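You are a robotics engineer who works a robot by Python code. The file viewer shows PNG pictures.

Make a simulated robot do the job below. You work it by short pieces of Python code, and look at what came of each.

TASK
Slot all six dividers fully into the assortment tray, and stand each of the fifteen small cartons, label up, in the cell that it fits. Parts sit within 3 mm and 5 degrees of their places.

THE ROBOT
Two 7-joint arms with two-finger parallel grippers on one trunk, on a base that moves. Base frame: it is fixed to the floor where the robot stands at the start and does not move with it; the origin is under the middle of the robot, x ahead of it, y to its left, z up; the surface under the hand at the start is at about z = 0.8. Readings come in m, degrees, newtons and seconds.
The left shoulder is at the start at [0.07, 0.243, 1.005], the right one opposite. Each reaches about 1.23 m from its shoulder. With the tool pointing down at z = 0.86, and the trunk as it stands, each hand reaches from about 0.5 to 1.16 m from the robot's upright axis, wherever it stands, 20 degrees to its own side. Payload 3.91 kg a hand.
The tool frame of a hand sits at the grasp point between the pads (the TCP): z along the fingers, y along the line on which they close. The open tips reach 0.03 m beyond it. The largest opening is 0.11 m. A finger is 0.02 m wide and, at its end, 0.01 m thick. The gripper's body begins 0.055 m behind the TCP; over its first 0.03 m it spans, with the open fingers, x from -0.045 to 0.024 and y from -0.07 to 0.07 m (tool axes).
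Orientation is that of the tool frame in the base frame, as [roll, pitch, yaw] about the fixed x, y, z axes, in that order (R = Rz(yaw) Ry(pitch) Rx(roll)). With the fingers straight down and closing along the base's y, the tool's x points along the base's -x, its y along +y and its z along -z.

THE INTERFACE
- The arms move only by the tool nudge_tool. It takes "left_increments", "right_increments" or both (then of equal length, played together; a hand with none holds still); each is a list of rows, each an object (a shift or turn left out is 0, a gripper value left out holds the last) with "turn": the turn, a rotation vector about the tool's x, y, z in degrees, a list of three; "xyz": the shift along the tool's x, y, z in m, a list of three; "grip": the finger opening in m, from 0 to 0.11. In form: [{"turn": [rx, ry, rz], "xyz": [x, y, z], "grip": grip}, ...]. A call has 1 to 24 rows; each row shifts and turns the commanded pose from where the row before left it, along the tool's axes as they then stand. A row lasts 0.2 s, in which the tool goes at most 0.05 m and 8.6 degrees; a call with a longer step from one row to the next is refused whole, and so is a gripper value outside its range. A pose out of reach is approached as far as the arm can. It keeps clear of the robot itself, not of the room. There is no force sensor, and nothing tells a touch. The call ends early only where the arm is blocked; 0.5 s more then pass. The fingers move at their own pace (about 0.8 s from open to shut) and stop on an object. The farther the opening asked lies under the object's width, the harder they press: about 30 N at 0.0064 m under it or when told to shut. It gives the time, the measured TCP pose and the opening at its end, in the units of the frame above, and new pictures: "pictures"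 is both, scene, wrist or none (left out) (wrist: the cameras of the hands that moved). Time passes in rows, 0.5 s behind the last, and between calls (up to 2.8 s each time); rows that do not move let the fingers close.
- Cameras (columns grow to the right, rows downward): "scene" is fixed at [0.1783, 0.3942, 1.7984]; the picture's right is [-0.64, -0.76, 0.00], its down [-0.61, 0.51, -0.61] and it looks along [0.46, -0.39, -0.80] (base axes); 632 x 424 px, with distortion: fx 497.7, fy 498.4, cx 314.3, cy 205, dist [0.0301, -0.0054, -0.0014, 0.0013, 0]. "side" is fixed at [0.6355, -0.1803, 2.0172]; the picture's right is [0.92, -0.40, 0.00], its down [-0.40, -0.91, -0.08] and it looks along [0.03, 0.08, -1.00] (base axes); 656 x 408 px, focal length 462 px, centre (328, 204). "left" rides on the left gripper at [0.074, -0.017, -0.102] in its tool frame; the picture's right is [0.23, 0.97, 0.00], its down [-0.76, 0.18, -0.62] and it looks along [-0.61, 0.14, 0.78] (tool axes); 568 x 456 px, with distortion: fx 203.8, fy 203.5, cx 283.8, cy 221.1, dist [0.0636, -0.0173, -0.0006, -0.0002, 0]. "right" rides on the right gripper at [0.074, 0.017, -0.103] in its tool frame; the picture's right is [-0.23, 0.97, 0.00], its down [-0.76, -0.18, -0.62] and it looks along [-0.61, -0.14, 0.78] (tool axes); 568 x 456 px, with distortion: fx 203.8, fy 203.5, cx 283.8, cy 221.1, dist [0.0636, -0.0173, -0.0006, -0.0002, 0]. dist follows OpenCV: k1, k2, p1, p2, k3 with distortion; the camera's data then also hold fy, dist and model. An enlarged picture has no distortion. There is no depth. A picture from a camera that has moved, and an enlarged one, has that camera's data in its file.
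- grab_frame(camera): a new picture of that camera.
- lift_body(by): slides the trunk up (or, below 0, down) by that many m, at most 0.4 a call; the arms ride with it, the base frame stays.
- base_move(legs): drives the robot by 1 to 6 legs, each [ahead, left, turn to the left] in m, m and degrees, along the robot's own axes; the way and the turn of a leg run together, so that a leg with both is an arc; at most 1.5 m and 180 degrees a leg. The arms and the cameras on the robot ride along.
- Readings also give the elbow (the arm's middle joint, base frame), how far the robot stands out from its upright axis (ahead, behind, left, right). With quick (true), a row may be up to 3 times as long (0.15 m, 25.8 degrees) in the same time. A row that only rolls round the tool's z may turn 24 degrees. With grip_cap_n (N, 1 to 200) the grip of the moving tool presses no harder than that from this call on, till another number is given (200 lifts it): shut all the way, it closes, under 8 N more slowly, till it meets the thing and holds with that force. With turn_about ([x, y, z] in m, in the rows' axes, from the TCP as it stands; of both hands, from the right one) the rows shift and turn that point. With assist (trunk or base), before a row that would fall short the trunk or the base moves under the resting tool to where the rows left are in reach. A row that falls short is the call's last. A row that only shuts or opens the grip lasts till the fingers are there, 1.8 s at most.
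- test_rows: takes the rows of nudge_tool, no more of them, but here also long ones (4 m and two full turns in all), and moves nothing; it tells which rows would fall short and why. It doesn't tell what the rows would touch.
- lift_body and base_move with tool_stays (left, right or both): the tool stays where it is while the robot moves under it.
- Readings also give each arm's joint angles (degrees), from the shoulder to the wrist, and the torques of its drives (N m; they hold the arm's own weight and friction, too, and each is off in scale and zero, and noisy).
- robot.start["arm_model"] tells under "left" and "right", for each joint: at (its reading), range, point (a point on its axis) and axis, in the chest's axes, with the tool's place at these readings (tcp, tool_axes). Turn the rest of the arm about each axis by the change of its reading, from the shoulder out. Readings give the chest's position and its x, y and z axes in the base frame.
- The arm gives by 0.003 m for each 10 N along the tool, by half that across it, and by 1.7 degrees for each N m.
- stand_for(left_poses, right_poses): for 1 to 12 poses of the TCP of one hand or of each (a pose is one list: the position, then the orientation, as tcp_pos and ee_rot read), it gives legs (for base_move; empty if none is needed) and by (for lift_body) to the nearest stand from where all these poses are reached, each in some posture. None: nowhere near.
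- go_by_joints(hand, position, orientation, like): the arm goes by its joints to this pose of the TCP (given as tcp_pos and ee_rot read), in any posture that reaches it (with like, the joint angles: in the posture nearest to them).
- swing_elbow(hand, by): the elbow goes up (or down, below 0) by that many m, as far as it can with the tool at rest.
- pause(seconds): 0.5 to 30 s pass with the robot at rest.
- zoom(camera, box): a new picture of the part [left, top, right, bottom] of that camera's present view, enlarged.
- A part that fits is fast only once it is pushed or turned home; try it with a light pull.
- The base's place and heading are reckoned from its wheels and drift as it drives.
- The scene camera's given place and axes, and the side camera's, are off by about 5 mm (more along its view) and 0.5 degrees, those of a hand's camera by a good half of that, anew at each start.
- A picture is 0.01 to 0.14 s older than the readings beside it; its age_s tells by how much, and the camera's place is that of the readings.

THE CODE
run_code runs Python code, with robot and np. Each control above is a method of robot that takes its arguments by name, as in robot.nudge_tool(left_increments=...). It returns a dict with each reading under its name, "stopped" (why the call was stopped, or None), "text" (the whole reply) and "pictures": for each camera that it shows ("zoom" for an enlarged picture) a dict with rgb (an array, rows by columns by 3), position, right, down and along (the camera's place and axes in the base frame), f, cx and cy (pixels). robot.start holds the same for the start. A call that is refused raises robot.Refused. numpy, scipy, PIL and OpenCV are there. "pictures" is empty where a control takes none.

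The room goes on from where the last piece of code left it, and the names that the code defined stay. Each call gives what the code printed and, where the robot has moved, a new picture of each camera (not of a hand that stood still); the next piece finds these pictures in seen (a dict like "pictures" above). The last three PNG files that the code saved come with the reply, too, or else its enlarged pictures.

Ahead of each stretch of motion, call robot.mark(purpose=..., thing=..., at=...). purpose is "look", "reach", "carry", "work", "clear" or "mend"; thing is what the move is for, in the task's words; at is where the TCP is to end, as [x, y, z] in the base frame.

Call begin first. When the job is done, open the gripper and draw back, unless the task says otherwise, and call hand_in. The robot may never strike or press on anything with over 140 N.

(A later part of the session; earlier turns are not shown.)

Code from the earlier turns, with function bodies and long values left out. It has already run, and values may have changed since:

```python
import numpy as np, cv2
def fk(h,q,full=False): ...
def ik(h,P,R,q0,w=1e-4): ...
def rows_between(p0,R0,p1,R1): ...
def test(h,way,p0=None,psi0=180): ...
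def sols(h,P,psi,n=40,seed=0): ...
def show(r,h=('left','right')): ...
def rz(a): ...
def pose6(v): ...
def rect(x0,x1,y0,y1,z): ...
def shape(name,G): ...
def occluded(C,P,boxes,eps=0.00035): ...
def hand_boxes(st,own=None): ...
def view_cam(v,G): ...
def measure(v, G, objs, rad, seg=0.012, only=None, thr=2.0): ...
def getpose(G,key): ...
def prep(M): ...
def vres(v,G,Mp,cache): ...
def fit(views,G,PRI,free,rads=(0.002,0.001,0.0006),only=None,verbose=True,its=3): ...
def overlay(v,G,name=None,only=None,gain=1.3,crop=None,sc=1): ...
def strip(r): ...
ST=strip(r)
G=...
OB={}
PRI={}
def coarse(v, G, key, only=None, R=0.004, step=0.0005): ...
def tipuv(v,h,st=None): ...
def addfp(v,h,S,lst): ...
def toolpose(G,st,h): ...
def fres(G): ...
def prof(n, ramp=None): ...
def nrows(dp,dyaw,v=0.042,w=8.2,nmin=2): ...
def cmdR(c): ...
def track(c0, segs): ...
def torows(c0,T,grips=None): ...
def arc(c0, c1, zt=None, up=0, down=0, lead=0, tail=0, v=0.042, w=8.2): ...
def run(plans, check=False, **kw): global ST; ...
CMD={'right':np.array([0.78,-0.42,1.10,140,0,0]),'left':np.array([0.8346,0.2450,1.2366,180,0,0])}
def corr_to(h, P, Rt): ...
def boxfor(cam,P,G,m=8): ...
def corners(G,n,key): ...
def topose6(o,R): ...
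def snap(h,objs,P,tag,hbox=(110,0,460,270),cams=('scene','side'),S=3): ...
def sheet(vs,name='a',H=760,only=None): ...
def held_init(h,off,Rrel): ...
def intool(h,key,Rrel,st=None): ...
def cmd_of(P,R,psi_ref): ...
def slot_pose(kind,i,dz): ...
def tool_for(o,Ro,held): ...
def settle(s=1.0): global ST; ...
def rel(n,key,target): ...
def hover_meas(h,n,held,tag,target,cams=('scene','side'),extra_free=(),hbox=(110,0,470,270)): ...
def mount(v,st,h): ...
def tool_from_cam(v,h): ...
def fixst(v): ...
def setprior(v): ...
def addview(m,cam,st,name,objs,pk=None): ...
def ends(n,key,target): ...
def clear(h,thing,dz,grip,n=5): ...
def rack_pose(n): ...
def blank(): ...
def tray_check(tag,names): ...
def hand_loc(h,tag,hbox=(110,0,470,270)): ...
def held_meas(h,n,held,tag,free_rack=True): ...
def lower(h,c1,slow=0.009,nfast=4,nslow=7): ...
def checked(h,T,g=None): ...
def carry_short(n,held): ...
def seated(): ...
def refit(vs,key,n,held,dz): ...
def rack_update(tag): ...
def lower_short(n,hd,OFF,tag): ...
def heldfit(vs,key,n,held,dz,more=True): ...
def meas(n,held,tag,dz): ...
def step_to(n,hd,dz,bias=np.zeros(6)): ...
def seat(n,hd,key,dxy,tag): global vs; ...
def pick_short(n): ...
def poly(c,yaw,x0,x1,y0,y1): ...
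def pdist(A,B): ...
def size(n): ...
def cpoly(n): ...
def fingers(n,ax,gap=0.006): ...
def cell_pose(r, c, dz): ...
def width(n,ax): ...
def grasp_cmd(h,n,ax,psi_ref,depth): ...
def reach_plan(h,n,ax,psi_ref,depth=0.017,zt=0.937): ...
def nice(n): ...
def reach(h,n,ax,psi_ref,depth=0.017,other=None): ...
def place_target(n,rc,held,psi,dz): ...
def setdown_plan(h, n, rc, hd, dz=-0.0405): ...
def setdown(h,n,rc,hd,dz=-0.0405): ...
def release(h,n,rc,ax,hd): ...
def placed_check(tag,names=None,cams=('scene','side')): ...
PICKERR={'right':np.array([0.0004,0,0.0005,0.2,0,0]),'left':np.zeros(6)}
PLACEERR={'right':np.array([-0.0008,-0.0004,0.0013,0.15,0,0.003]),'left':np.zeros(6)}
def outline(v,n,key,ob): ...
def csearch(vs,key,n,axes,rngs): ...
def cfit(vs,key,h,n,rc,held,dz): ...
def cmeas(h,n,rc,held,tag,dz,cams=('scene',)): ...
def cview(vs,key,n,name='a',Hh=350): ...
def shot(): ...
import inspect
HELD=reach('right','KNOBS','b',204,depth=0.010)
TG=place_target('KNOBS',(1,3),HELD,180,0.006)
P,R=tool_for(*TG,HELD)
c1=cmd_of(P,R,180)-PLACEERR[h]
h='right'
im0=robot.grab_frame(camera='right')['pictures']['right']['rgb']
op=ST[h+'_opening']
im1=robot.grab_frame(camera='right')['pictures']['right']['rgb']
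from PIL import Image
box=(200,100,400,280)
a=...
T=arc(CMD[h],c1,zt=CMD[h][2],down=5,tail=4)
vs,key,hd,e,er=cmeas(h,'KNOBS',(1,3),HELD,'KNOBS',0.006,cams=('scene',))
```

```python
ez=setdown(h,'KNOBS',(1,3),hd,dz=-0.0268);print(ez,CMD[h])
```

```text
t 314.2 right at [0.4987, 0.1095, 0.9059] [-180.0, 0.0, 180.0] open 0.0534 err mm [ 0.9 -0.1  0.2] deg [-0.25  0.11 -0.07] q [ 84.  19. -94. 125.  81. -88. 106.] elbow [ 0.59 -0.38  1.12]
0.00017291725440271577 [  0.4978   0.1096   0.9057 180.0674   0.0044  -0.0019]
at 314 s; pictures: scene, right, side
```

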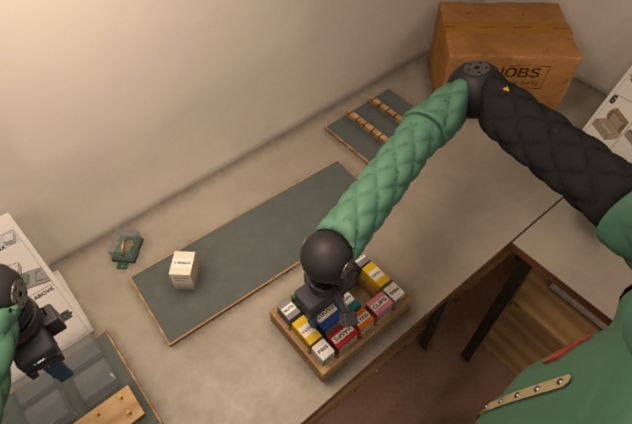

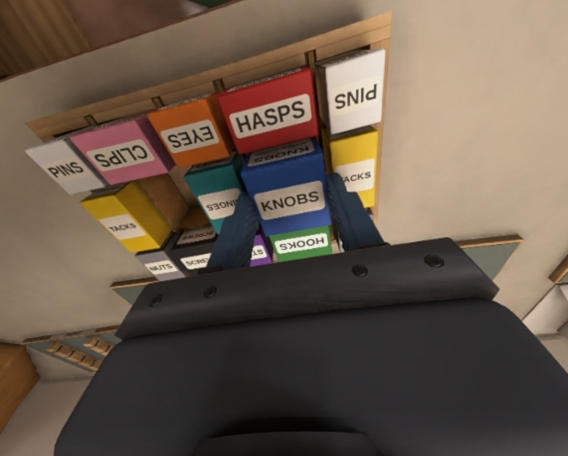

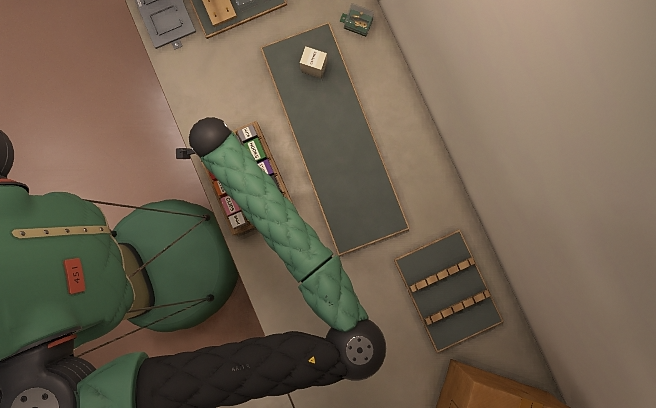

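```python
release('right','KNOBS',(1,3),'b',hd)
print(G[OB['KNOBS']],G[OB['HINGES']])
```

```text
t 316.0 right at [0.498, 0.1101, 0.9448] [179.5, 0.2, 180.0] open 0.0624 err mm [ 0.2  0.5 -0.9] deg [ 0.25 -0.09 -0.07] q [ 86.  19. -92. 125.  84. -89. 106.] elbow [ 0.59 -0.39  1.15]
[0.4968 0.1096 0.8755 0.     0.     0.0004] [ 0.4958  0.0576  0.8755 -0.0005 -0.0022  0.006 ]
at 316 s; pictures: scene, right, side
```

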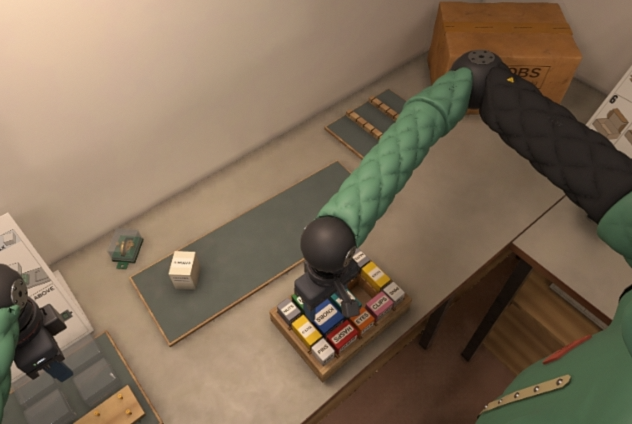

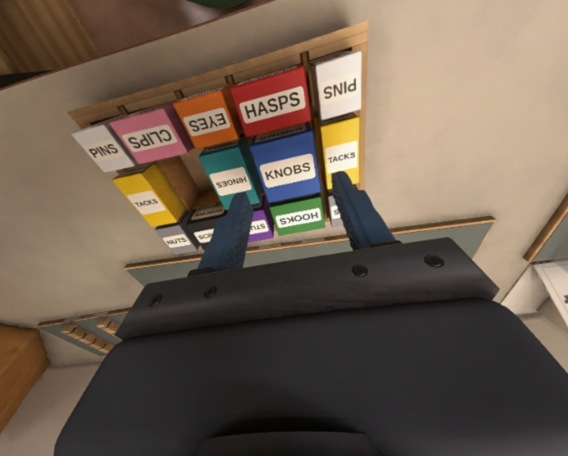

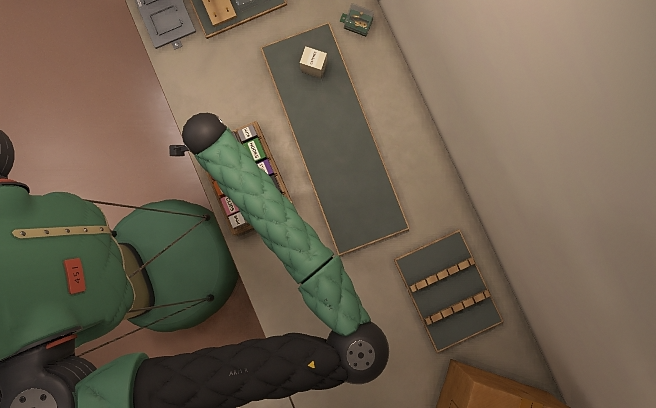

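```python
HELD=reach('right','CATCHES','b',138,depth=0.010)
print(HELD, ST['right_opening'], width('CATCHES','b'))
placed_check('kn',['KNOBS']);blank()
```

```text
t 320.1 right at [0.7827, 0.2708, 0.897] [-179.8, 0.0, 137.4] open 0.0451 err mm [-0.6  2.9  0.3] deg [-0.15  0.14  0.03] q [ 84.   0. -91.  75.  84. -87. 118.] elbow [ 0.61 -0.21  1.12]
CATCHES width 0.0455 opening 0.0451
(array([0.    , 0.0002, 0.02  ]), array([[-1., -0.,  0.],
       [-0.,  1.,  0.],
       [-0.,  0., -1.]])) 0.0451 0.04552881651264808
kn_scene 428 med 0.52 inl 0.96 | kn_side 537 med 0.47 inl 0.94 | 
tray [500.82  61.73   0.78] moved [-0.03  0.09  0.4 ]
KNOBS off target mm [ 0.45  0.06 -0.03] deg [ 0.11 -0.37  0.08]
at 320 s; pictures: scene, right, side, a.png
```

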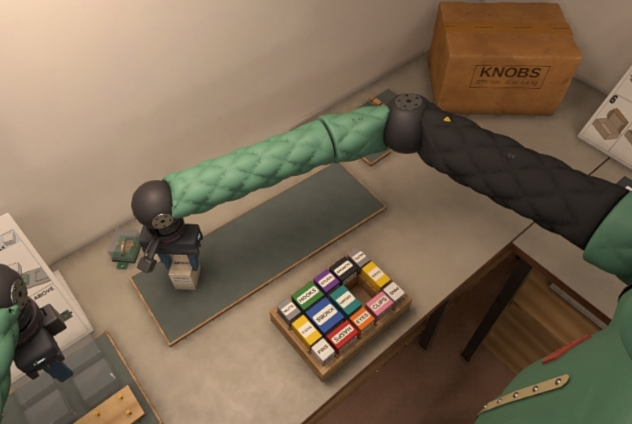

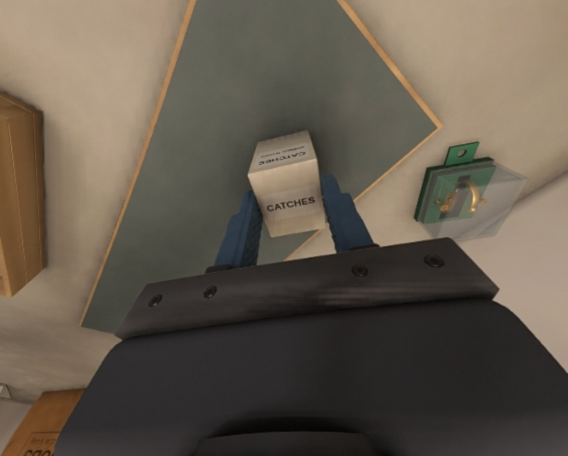

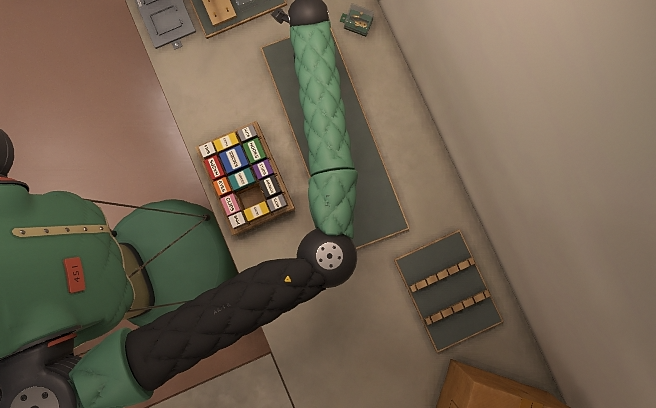

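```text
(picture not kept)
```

```python
h='right'
im0=robot.grab_frame(camera='right')['pictures']['right']['rgb']
op=ST[h+'_opening']
HELD=(np.array([-0.002,0.0002,0.0202]),HELD[1])
TG=place_target('CATCHES',(1,1),HELD,180,0.006);P,R=tool_for(*TG,HELD);c1=cmd_of(P,R,180)-PLACEERR[h];print(c1)
robot.mark(purpose='carry',thing=nice('CATCHES'),at=[float(x) for x in P-[0,0,0.034]])
checked(h,track(CMD[h],[([0,0,0.08],0,10)]))
im1=robot.grab_frame(camera='right')['pictures']['right']['rgb']
print(op,ST[h+'_opening'])
a=np.hstack([np.array(Image.fromarray(np.array(i,dtype=np.uint8)).crop(box).resize((600,540),Image.BICUBIC)) for i in (im0,im1)])
Image.fromarray(a).save('a.png')
```

```text
[  0.4952   0.0098   0.9396 179.8945  -0.001   -0.002 ]
t 322.4 right at [0.784, 0.2681, 0.9754] [-179.8, -0.1, 137.4] open 0.0 err mm [ 0.7  0.2 -1.3] deg [-0.08  0.21  0.03] q [ 88.   1. -88.  76.  87. -91. 118.] elbow [ 0.61 -0.21  1.17]
0.0451 0.0
at 322 s; pictures: scene, right, side, a.png
```

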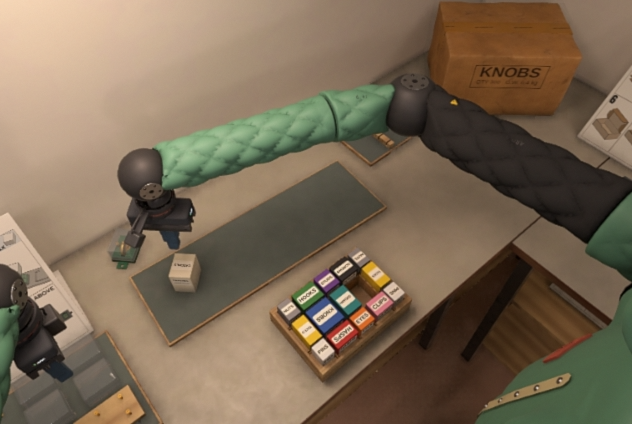

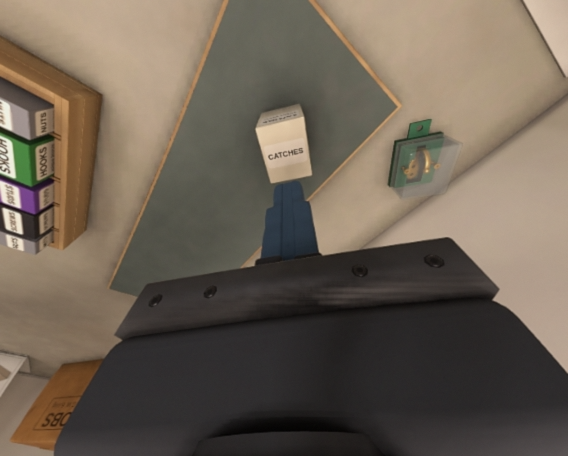

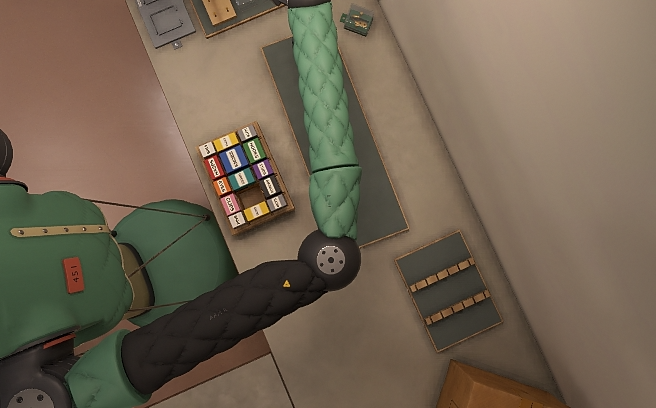

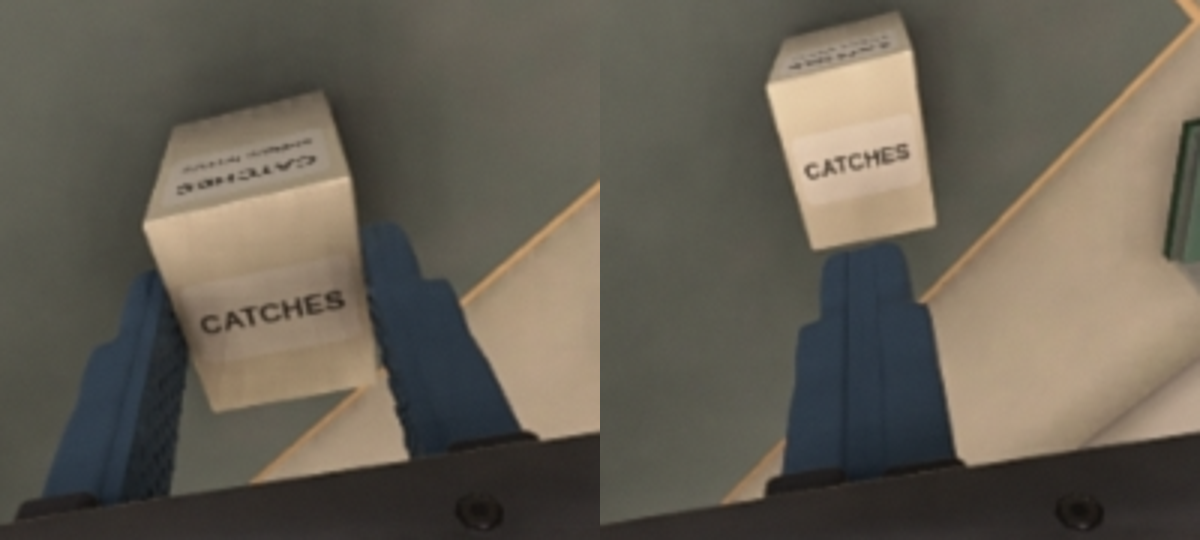

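```python
import types,dis
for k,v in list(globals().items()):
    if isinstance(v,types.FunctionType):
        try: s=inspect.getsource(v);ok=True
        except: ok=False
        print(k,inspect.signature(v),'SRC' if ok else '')
print(G['c:CATCHES'])
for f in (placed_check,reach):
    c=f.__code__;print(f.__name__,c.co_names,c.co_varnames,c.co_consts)
blank()
```

```text
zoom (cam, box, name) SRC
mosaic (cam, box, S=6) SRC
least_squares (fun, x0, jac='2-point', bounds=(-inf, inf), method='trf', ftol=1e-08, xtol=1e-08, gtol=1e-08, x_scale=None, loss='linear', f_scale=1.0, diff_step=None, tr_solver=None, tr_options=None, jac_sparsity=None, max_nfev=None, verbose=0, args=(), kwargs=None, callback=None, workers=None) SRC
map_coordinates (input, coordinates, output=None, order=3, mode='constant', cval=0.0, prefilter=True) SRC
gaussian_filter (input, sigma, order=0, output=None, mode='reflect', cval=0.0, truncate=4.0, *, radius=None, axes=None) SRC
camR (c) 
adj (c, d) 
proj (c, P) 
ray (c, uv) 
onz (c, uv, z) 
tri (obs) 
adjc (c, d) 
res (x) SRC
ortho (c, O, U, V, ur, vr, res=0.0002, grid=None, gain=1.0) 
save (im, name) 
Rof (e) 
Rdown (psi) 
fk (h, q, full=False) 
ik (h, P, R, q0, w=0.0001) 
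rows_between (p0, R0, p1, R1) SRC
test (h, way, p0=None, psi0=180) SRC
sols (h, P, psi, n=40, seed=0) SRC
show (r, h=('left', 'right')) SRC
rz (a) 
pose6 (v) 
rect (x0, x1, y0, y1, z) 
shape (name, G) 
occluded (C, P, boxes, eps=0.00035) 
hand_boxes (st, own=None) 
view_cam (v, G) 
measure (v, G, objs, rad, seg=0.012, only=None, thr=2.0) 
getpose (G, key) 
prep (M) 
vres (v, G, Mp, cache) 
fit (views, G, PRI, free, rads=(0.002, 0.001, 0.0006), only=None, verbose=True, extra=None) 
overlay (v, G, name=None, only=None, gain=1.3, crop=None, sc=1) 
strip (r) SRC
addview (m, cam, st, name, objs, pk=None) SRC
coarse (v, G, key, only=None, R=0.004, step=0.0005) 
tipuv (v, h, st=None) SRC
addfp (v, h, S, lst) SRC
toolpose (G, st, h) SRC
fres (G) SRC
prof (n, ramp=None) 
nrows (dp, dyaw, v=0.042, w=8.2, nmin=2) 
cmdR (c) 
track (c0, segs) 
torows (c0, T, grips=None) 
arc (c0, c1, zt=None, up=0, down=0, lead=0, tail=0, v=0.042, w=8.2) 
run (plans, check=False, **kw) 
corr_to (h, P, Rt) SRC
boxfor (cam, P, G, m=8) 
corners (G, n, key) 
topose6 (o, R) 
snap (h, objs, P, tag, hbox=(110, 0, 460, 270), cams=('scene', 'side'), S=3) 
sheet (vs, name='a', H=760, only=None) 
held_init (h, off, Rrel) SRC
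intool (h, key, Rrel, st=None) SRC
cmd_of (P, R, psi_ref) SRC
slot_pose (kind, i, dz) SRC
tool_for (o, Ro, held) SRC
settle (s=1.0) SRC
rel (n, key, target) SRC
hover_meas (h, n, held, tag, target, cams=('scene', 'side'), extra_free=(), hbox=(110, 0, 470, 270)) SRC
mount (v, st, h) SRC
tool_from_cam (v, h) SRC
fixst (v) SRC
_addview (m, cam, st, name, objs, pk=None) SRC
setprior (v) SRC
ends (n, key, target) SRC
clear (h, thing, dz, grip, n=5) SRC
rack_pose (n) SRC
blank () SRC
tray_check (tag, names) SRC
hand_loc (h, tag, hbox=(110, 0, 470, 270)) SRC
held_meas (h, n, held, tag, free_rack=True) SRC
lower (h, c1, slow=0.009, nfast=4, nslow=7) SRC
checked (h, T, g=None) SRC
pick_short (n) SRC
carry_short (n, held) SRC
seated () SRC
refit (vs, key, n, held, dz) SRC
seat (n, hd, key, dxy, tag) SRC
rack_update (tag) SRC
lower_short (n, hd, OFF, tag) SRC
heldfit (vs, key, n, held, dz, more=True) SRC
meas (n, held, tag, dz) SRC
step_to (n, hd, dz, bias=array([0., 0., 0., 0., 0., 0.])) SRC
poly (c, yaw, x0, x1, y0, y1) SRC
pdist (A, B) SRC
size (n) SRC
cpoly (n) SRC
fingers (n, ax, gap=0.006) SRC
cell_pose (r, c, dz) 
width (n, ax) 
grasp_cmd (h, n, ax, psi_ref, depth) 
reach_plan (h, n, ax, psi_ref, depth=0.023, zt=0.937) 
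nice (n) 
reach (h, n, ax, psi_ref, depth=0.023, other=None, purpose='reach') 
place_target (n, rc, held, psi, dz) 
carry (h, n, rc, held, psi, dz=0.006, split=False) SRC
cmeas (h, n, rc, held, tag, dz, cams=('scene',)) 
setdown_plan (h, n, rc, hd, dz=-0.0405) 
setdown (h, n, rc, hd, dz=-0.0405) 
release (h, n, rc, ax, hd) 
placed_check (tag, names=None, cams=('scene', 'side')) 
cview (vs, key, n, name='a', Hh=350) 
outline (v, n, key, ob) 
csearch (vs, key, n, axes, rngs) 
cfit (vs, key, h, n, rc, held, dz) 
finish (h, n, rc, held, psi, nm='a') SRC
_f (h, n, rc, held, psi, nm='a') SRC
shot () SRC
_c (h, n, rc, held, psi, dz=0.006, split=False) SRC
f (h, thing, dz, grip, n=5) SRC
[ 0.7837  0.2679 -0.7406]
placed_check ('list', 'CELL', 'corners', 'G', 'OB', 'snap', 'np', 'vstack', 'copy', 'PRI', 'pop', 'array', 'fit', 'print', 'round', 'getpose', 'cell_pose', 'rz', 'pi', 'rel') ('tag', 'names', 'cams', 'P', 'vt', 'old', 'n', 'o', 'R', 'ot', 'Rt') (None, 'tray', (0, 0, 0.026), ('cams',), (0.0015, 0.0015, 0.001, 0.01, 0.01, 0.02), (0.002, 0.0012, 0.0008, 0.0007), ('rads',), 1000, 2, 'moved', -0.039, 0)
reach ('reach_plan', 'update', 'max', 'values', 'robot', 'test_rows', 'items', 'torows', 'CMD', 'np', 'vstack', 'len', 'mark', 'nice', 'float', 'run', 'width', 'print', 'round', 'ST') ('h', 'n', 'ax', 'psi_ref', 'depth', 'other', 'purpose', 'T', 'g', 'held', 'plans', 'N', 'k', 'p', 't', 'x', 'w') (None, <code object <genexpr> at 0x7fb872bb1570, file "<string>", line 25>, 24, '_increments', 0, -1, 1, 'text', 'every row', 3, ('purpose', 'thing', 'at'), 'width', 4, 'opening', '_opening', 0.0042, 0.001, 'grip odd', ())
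at 322 s; pictures: a.png
```

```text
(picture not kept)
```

```python
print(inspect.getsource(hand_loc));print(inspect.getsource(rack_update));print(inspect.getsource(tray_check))
dis.dis(reach_plan);dis.dis(grasp_cmd)
print(PRI.get('c:CATCHES'));print(getpose(G,'c:CATCHES'));print(PICKERR)
blank()
```

```text
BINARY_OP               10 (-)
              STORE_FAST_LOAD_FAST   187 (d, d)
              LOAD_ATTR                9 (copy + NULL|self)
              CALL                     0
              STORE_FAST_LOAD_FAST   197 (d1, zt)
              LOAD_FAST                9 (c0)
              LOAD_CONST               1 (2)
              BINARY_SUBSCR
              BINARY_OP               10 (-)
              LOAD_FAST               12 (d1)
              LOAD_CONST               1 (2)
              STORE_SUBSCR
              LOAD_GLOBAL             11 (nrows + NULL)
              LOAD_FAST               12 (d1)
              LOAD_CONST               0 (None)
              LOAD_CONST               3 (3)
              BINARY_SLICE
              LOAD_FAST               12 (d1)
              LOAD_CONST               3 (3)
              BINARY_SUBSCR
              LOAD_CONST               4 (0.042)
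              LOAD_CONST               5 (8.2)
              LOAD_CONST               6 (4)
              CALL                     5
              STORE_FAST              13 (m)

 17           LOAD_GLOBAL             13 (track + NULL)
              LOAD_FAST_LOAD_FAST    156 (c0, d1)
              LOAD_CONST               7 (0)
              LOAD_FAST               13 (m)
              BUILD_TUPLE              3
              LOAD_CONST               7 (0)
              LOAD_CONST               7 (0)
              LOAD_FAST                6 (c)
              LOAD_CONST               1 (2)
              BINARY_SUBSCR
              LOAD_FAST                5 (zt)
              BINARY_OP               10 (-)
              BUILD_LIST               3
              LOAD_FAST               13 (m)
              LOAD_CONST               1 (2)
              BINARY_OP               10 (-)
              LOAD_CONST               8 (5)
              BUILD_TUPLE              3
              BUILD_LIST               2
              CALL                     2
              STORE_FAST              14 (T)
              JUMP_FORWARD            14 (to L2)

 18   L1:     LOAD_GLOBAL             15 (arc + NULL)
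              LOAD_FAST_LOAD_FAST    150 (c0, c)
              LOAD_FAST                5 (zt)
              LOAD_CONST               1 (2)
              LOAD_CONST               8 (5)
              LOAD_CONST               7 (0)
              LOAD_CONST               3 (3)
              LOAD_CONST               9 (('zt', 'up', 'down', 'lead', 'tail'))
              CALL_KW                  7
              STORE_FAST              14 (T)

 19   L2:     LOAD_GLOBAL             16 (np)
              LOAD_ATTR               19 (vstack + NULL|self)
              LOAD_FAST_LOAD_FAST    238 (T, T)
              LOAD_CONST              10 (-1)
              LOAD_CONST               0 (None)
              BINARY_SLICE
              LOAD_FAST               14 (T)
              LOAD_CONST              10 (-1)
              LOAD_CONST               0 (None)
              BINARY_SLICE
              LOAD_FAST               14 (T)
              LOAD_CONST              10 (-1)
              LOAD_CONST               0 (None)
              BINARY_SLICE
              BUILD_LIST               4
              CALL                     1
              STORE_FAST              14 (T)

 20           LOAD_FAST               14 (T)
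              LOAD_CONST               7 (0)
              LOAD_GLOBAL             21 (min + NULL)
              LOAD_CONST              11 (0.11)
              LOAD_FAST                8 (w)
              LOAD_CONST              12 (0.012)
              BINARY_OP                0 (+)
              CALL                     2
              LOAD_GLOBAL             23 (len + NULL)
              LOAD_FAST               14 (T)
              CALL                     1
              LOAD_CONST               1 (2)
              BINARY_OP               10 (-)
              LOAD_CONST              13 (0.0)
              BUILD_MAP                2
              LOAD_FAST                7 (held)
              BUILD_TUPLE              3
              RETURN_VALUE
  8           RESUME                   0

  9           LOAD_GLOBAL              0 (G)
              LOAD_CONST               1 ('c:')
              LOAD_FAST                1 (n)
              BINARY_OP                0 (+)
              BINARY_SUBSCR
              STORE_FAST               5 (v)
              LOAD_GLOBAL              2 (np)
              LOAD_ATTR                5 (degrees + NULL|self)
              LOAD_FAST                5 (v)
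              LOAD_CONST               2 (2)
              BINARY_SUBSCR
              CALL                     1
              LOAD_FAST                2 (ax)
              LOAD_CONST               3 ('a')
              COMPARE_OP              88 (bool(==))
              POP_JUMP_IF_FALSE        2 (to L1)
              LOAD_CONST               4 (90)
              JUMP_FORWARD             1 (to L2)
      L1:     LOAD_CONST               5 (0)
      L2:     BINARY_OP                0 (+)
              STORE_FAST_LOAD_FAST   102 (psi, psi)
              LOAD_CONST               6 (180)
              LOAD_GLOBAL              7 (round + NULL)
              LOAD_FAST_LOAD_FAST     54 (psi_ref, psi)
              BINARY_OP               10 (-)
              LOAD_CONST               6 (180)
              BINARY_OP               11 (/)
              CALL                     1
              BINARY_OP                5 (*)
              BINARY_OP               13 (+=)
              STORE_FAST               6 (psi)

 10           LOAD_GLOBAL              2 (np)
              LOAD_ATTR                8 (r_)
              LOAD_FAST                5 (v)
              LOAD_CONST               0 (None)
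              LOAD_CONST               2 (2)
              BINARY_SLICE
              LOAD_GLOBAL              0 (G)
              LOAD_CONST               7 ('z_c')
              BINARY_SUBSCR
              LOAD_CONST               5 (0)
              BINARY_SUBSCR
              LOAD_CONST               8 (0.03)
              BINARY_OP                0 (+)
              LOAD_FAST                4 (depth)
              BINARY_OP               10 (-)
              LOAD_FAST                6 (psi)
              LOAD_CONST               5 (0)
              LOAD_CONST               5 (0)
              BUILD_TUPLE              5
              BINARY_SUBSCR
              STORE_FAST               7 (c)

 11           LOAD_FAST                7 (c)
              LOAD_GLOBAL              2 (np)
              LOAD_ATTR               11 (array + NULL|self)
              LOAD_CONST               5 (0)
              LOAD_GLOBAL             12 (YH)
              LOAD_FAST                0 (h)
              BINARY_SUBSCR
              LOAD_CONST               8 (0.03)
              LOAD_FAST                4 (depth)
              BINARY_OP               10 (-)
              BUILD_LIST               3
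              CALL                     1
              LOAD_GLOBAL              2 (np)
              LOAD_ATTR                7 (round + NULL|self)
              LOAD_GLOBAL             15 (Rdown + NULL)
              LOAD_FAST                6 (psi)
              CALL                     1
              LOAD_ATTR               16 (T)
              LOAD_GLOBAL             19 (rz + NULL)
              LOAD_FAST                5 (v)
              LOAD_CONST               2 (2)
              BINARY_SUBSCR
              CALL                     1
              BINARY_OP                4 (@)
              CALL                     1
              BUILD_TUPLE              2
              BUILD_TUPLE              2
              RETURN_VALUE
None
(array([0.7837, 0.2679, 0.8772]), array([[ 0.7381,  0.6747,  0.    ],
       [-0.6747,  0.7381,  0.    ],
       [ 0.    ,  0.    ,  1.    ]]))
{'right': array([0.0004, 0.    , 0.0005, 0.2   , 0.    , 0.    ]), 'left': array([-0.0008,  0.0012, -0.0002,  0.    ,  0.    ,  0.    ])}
at 322 s; pictures: a.png
```

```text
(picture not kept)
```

```python
blank()
```

```text
at 322 s; pictures: a.png
```

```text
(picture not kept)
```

```python
key='c:CATCHES';old=G[key].copy()
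vs=snap('right',OB,corners(G,'CATCHES',key),'cat2',hbox=(210,70,360,220),cams=('scene',))
print([ (v['cam'],v.get('pk')) for v in vs])
best=None
for dx,dy in [(0,0),(-0.003,0),(0.003,0),(0,0.003),(0,-0.003),(-0.004,0.003),(-0.006,0.0),(-0.006,0.004)]:
    G[key]=old+[dx,dy,0]
    fit(vs,G,PRI,[key],rads=(0.004,0.002,0.001,0.0007),only=['CATCHES'])
    print(dx,dy,(G[key]-old)*[1000,1000,57.3])
sheet(vs,'a',H=500,only=['CATCHES'])
```

```text
[('right', 'p_right_322.4'), ('scene', None)]
cat2_right 16 med 0.64 inl 0.56 | cat2_scene 42 med 0.29 inl 1.00 | 
0 0 [-5.5525  2.9582 -0.932 ]
cat2_right 16 med 0.62 inl 0.56 | cat2_scene 42 med 0.29 inl 1.00 | 
-0.003 0 [-5.5513  2.9582 -0.93  ]
cat2_right 16 med 0.64 inl 0.56 | cat2_scene 42 med 0.30 inl 1.00 | 
0.003 0 [-5.5523  2.9582 -0.9289]
cat2_right 16 med 0.64 inl 0.56 | cat2_scene 42 med 0.30 inl 1.00 | 
0 0.003 [-5.5513  2.9588 -0.933 ]
cat2_right 14 med 0.92 inl 0.86 | cat2_scene 16 med 0.77 inl 0.88 | 
0 -0.003 [-0.3714 -1.3135 -2.5248]
cat2_right 16 med 0.63 inl 0.56 | cat2_scene 42 med 0.29 inl 1.00 | 
-0.004 0.003 [-5.552   2.9575 -0.9301]
cat2_right 16 med 0.63 inl 0.56 | cat2_scene 42 med 0.28 inl 1.00 | 
-0.006 0.0 [-5.5519  2.9576 -0.9298]
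cat2_right 16 med 0.63 inl 0.56 | cat2_scene 42 med 0.29 inl 1.00 | 
-0.006 0.004 [-5.5525  2.9578 -0.9275]
at 322 s; pictures: a.png
```

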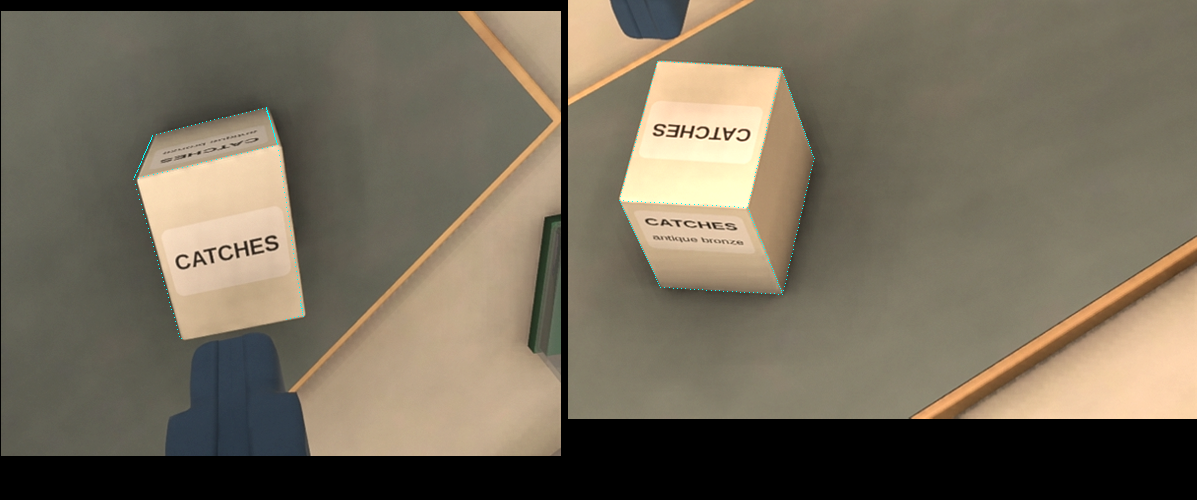

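```python
h='right'
c,HELD=grasp_cmd(h,'CATCHES','b',138,0.0155);cc=c-PICKERR[h];print(c,HELD)
d=cc-CMD[h];dl=d.copy();dl[2]=0
T=track(CMD[h],[(dl,0,5),([0,0,d[2]],0,10)]);T=np.vstack([T,T[-1:],T[-1:],T[-1:]])
print(T[:,:4])
robot.mark(purpose='mend',thing=nice('CATCHES'),at=[float(x) for x in c[:3]])
checked(h,T,{0:width('CATCHES','b')+0.013,len(T)-2:0.0})
print(ST[h+'_opening'])
im0=robot.grab_frame(camera='right')['pictures']['right']['rgb'];blank()
```

```text
[  0.7781   0.2709   0.8917 136.6401   0.       0.    ] (array([0.    , 0.0002, 0.0145]), array([[-1.,  0.,  0.],
       [ 0.,  1.,  0.],
       [-0.,  0., -1.]]))
[[  0.7828   0.2682   0.9739 137.279 ]
 [  0.7814   0.2689   0.9662 137.0471]
 [  0.7797   0.2699   0.9557 136.7605]
 [  0.7783   0.2706   0.9449 136.5287]
 [  0.7777   0.2709   0.934  136.4401]
 [  0.7777   0.2709   0.9231 136.4401]
 [  0.7777   0.2709   0.9123 136.4401]
 [  0.7777   0.2709   0.9017 136.4401]
 [  0.7777   0.2709   0.8941 136.4401]
 [  0.7777   0.2709   0.8912 136.4401]
 [  0.7777   0.2709   0.8912 136.4401]
 [  0.7777   0.2709   0.8912 136.4401]
 [  0.7777   0.2709   0.8912 136.4401]]
t 325.6 right at [0.7782, 0.2708, 0.8908] [-179.8, -0.2, 136.6] open 0.0452 err mm [ 0.5 -0.1 -0.4] deg [-0.01  0.28  0.16] q [ 83.   0. -91.  75.  83. -87. 119.] elbow [ 0.61 -0.21  1.12]
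0.0452
at 326 s; pictures: scene, right, side, a.png
```

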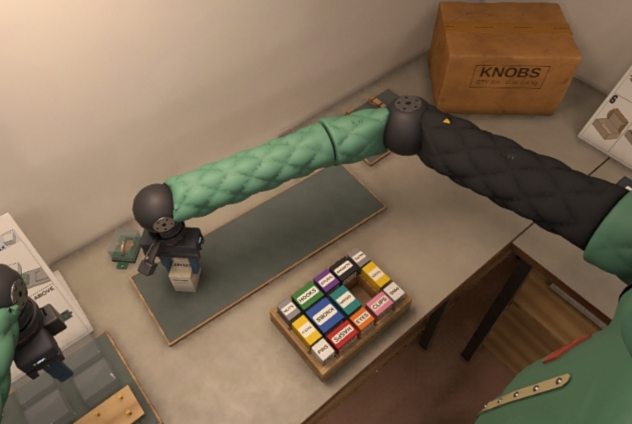

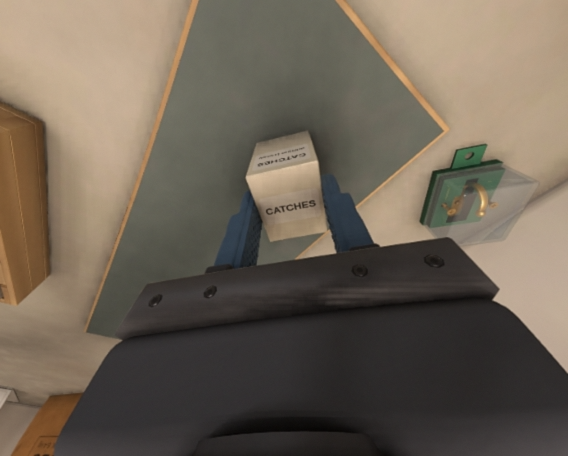

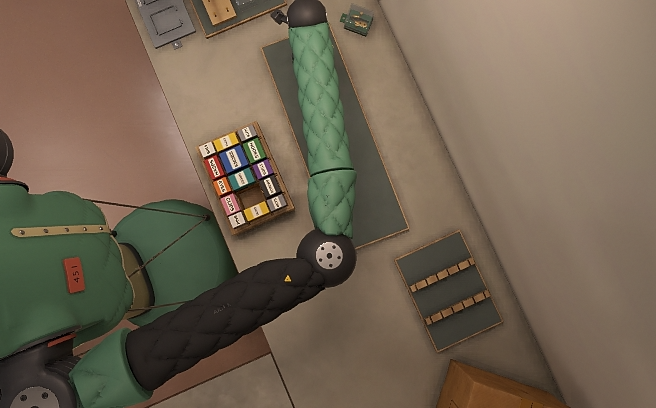

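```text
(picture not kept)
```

```python
op=ST[h+'_opening']
HELD=(np.array([0.0,0.0002,0.0138]),HELD[1])
TG=place_target('CATCHES',(1,1),HELD,180,0.006);P,R=tool_for(*TG,HELD);c1=cmd_of(P,R,180)-PLACEERR[h];print(c1)
robot.mark(purpose='carry',thing=nice('CATCHES'),at=[float(x) for x in P-[0,0,0.028]])
checked(h,track(CMD[h],[([0,0,0.08],0,11)]))
im1=robot.grab_frame(camera='right')['pictures']['right']['rgb']
print(op,ST[h+'_opening'])
a=np.hstack([np.array(Image.fromarray(np.array(i,dtype=np.uint8)).crop(box).resize((600,540),Image.BICUBIC)) for i in (im0,im1)])
Image.fromarray(a).save('a.png')
```

```text
[  0.4972   0.0098   0.9332 179.8945  -0.001   -0.002 ]
t 328.1 right at [0.7766, 0.2709, 0.9692] [-179.8, -0.2, 136.6] open 0.0452 err mm [-1.1  0.  -2. ] deg [-0.01  0.28  0.16] q [ 87.   0. -88.  77.  87. -91. 120.] elbow [ 0.61 -0.21  1.16]
0.0452 0.0452
at 328 s; pictures: scene, right, side, a.png
```

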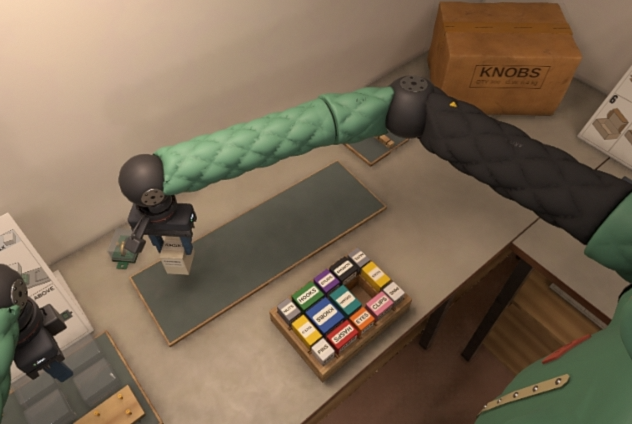

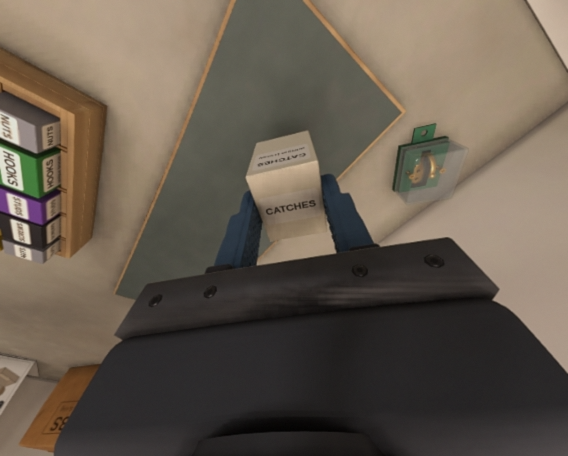

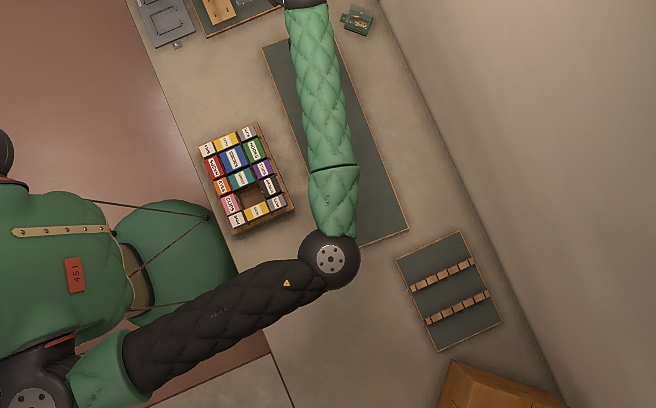

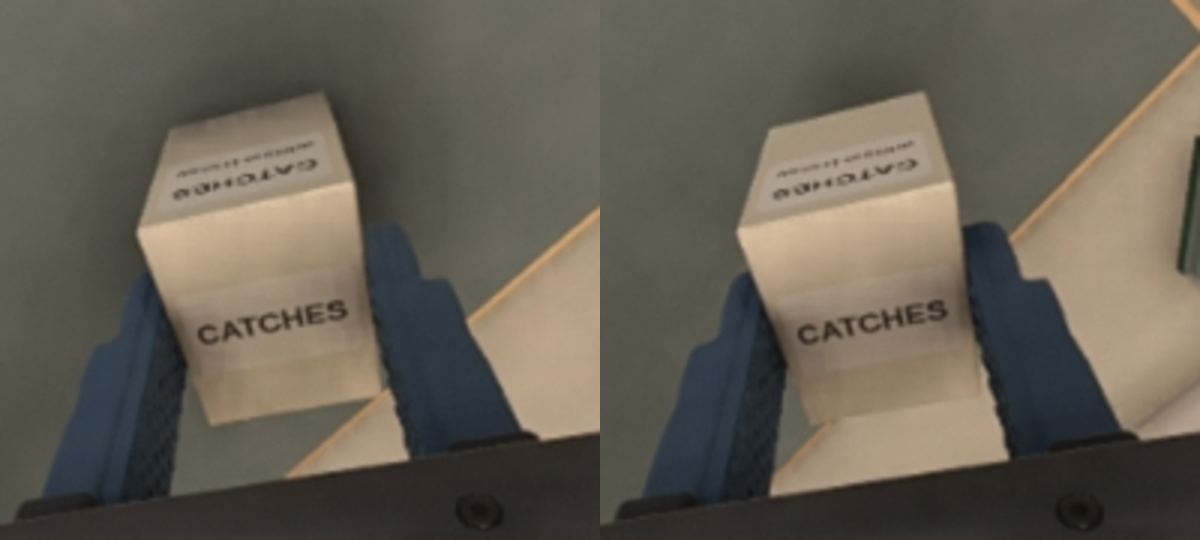

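```python
T=arc(CMD[h],c1,zt=CMD[h][2],down=5,tail=4)
checked(h,T);assert abs(ST[h+'_opening']-op)<0.0012,'lost it'
vs,key,hd,e,er=cmeas(h,'CATCHES',(1,1),HELD,'CATCHES',0.006,cams=('scene',));cview(vs,key,'CATCHES','a')
```

```text
t 331.7 right at [0.4978, 0.0089, 0.9335] [-179.9, 0.0, -179.8] open 0.0452 err mm [ 0.6 -0.9  0.3] deg [-0.04  0.11  0.31] q [ 84.  31. -92. 132.  83. -90. 101.] elbow [ 0.55 -0.49  1.14]
search [-0.4  0.2 -1. ]
CATCHES_right 245 med 0.56 inl 0.96 | CATCHES_scene 344 med 0.45 inl 0.98 | 
tray moved [ 0.04 -0.08 -0.24] view [ 0.1 -1.7 -2.6  0.3 -0.3  1.5] true tool - cmd [ 0.25 -0.68  0.37] [0.06 0.02 0.24]
h_CATCHES in tool [ 0.    0.4  12.57] [-0.06 -0.2  -0.01]
CATCHES bottom off mm [0.97 0.07 0.5 ] deg [ 0.06 -0.3   0.12]
at 332 s; pictures: scene, right, side, a.png
```

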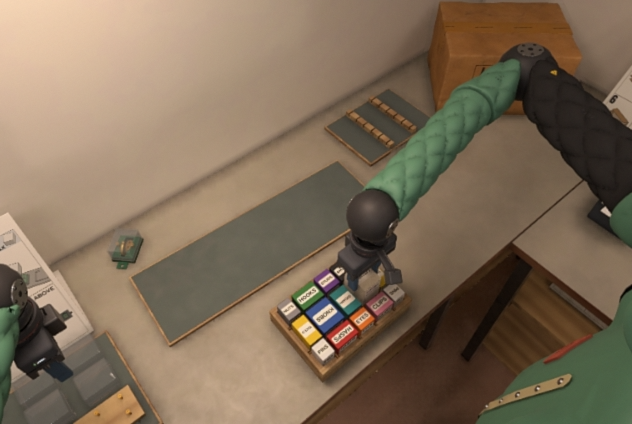

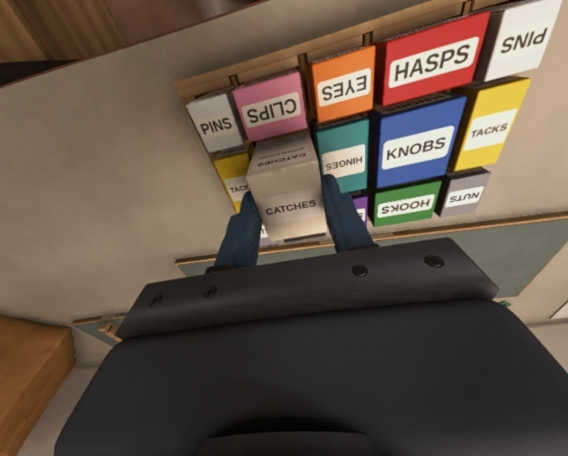

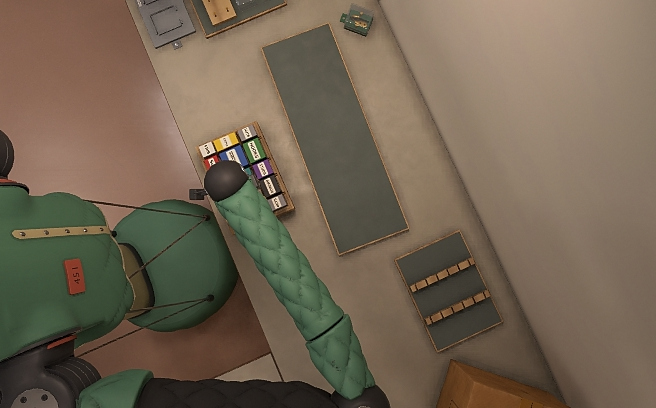

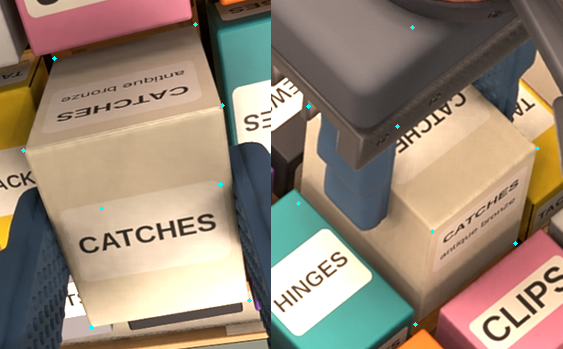

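```python
ez=setdown(h,'CATCHES',(1,1),hd,dz=-0.0206);print(ez,CMD[h])
```

```text
t 333.3 right at [0.4964, 0.0094, 0.9058] [-179.9, 0.0, -179.8] open 0.0452 err mm [-0.5 -0.3 -0. ] deg [ 0.02 -0.14  0.38] q [ 82.  31. -94. 132.  80. -89. 101.] elbow [ 0.55 -0.49  1.12]
-4.727028597528715e-05 [  0.4969   0.0097   0.9058 179.8153  -0.0021   0.0025]
at 333 s; pictures: scene, right, side
```

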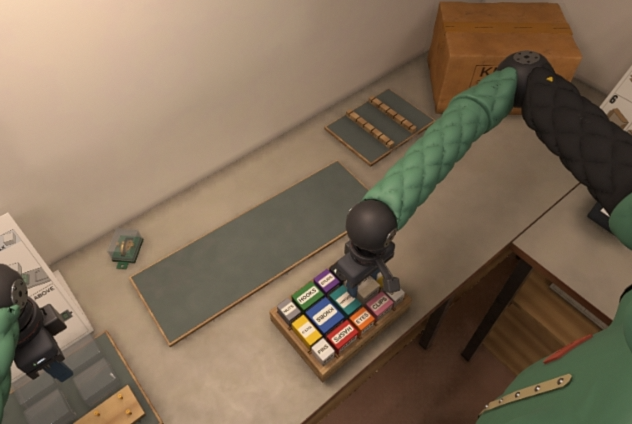

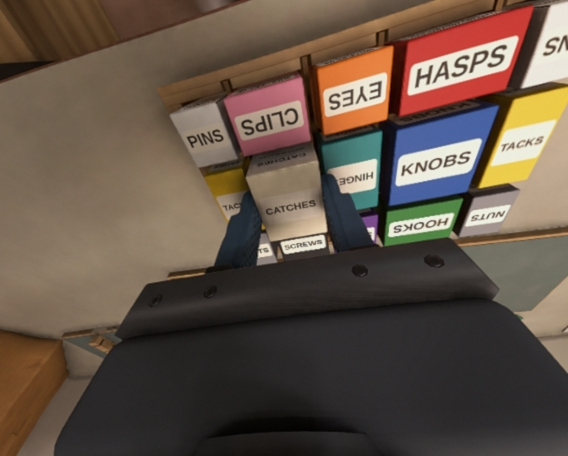

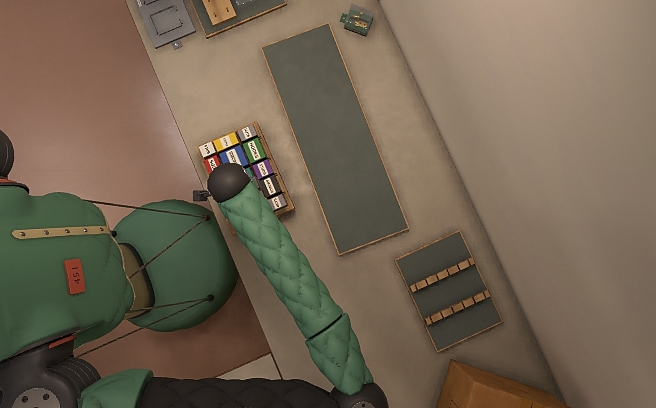

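```python
release('right','CATCHES',(1,1),'b',hd)
```

```text
t 335.0 right at [0.4967, 0.0088, 0.9453] [-179.9, -0.1, -179.8] open 0.0543 err mm [-0.2 -0.9 -0.5] deg [ 0.02 -0.04  0.38] q [ 85.  31. -91. 132.  84. -90. 101.] elbow [ 0.55 -0.49  1.14]
at 335 s; pictures: scene, right, side
```

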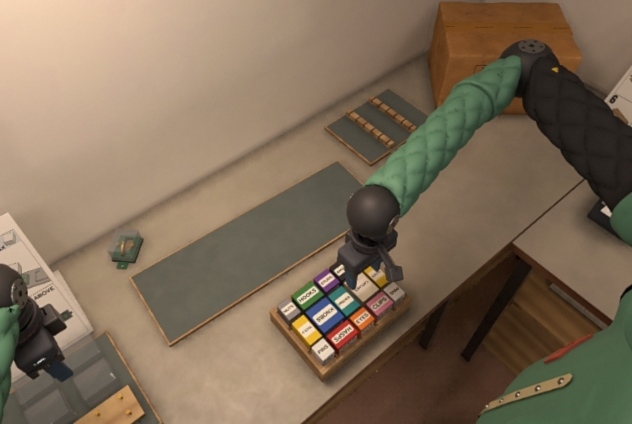

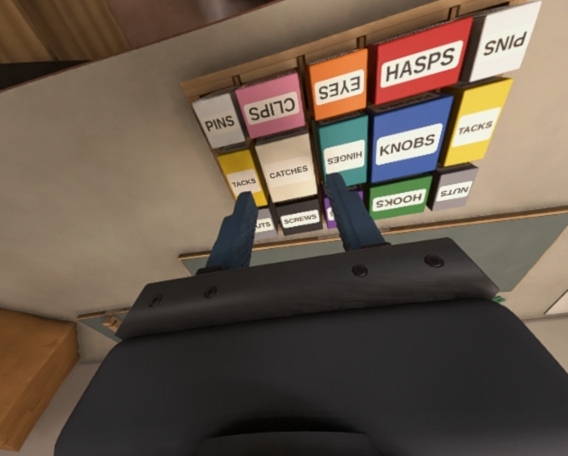

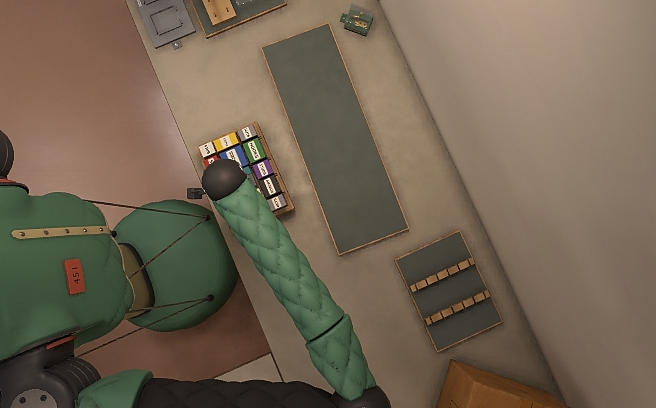

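```python
c1=np.array([0.68,-0.18,1.03,180,0,0]);d=c1-CMD[h];dl=d.copy();dl[2]=0
T=track(CMD[h],[([0,0,d[2]],0,6),(dl,1,9)])
robot.mark(purpose='clear',thing='assortment tray',at=[0.68,-0.18,1.03])
checked(h,T,{0:0.08})
placed_check('end')
tray_check('end2',[])
z1=robot.zoom(camera='side',box=[175,110,325,245])['pictures']['zoom']['rgb']
z2=robot.zoom(camera='scene',box=[255,235,425,390])['pictures']['zoom']['rgb']
Image.fromarray(np.array(z1,dtype=np.uint8)).save('a.png');Image.fromarray(np.array(z2,dtype=np.uint8)).save('b.png')
```

```text
t 337.5 right at [0.6797, -0.1807, 1.028] [-179.8, -0.1, -179.8] open 0.0804 err mm [-0.3 -0.7 -2. ] deg [-0.2  0.1  0.2] q [ 92.  50. -88. 117.  93. -93.  68.] elbow [ 0.45 -0.63  1.19]
end_scene 427 med 0.41 inl 0.97 | end_side 552 med 0.45 inl 0.93 | 
tray [500.83  61.73   0.97] moved [-0.04  0.09  0.43]
STUDS off target mm [ 1.12 -1.05  0.07] deg [-0.17 -0.24  0.18]
HASPS off target mm [-0.64  0.15  0.22] deg [ 0.35 -0.02  0.22]
SCREWS off target mm [ 0.7   0.27 -0.82] deg [0.65 0.77 0.24]
PINS_R off target mm [ 0.87  0.36 -0.33] deg [-0.12 -0.03  0.6 ]
EYES off target mm [-0.87  0.21 -0.14] deg [-0.08 -0.8  -0.09]
NUTS_N off target mm [ 0.98 -0.21 -0.69] deg [-0.47 -0.69  0.17]
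CLIPS off target mm [ 0.36 -1.64 -0.26] deg [ 0.06 -0.09  0.13]
NUTS_F off target mm [-0.68  0.01 -0.69] deg [ 0.06 -0.26  0.07]
HOOKS off target mm [-0.38 -0.71 -0.1 ] deg [ 0.17 -0.12 -0.02]
TACKS_R off target mm [ 1.42  0.59 -0.34] deg [-0.18 -0.11 -0.14]
HINGES off target mm [-1.36 -0.28 -0.28] deg [ 0.55 -0.83  1.27]
PINS_L off target mm [ 0.94  1.11 -0.3 ] deg [-0.22 -0.38  1.03]
TACKS_L off target mm [-0.69  0.01 -0.29] deg [-0.01 -0.06 -0.15]
KNOBS off target mm [ 0.43  0.05 -0.05] deg [ 0.18 -0.47  0.08]
CATCHES off target mm [ 0.45 -0.11 -0.2 ] deg [-0.2  -0.42  0.03]
end2_scene 424 med 0.42 inl 0.97 | end2_side 556 med 0.46 inl 0.93 | 
tray [500.82  61.72   0.95] moved [-0.   -0.01 -0.02]
at 338 s; pictures: scene, right, side, a.png, b.png
```

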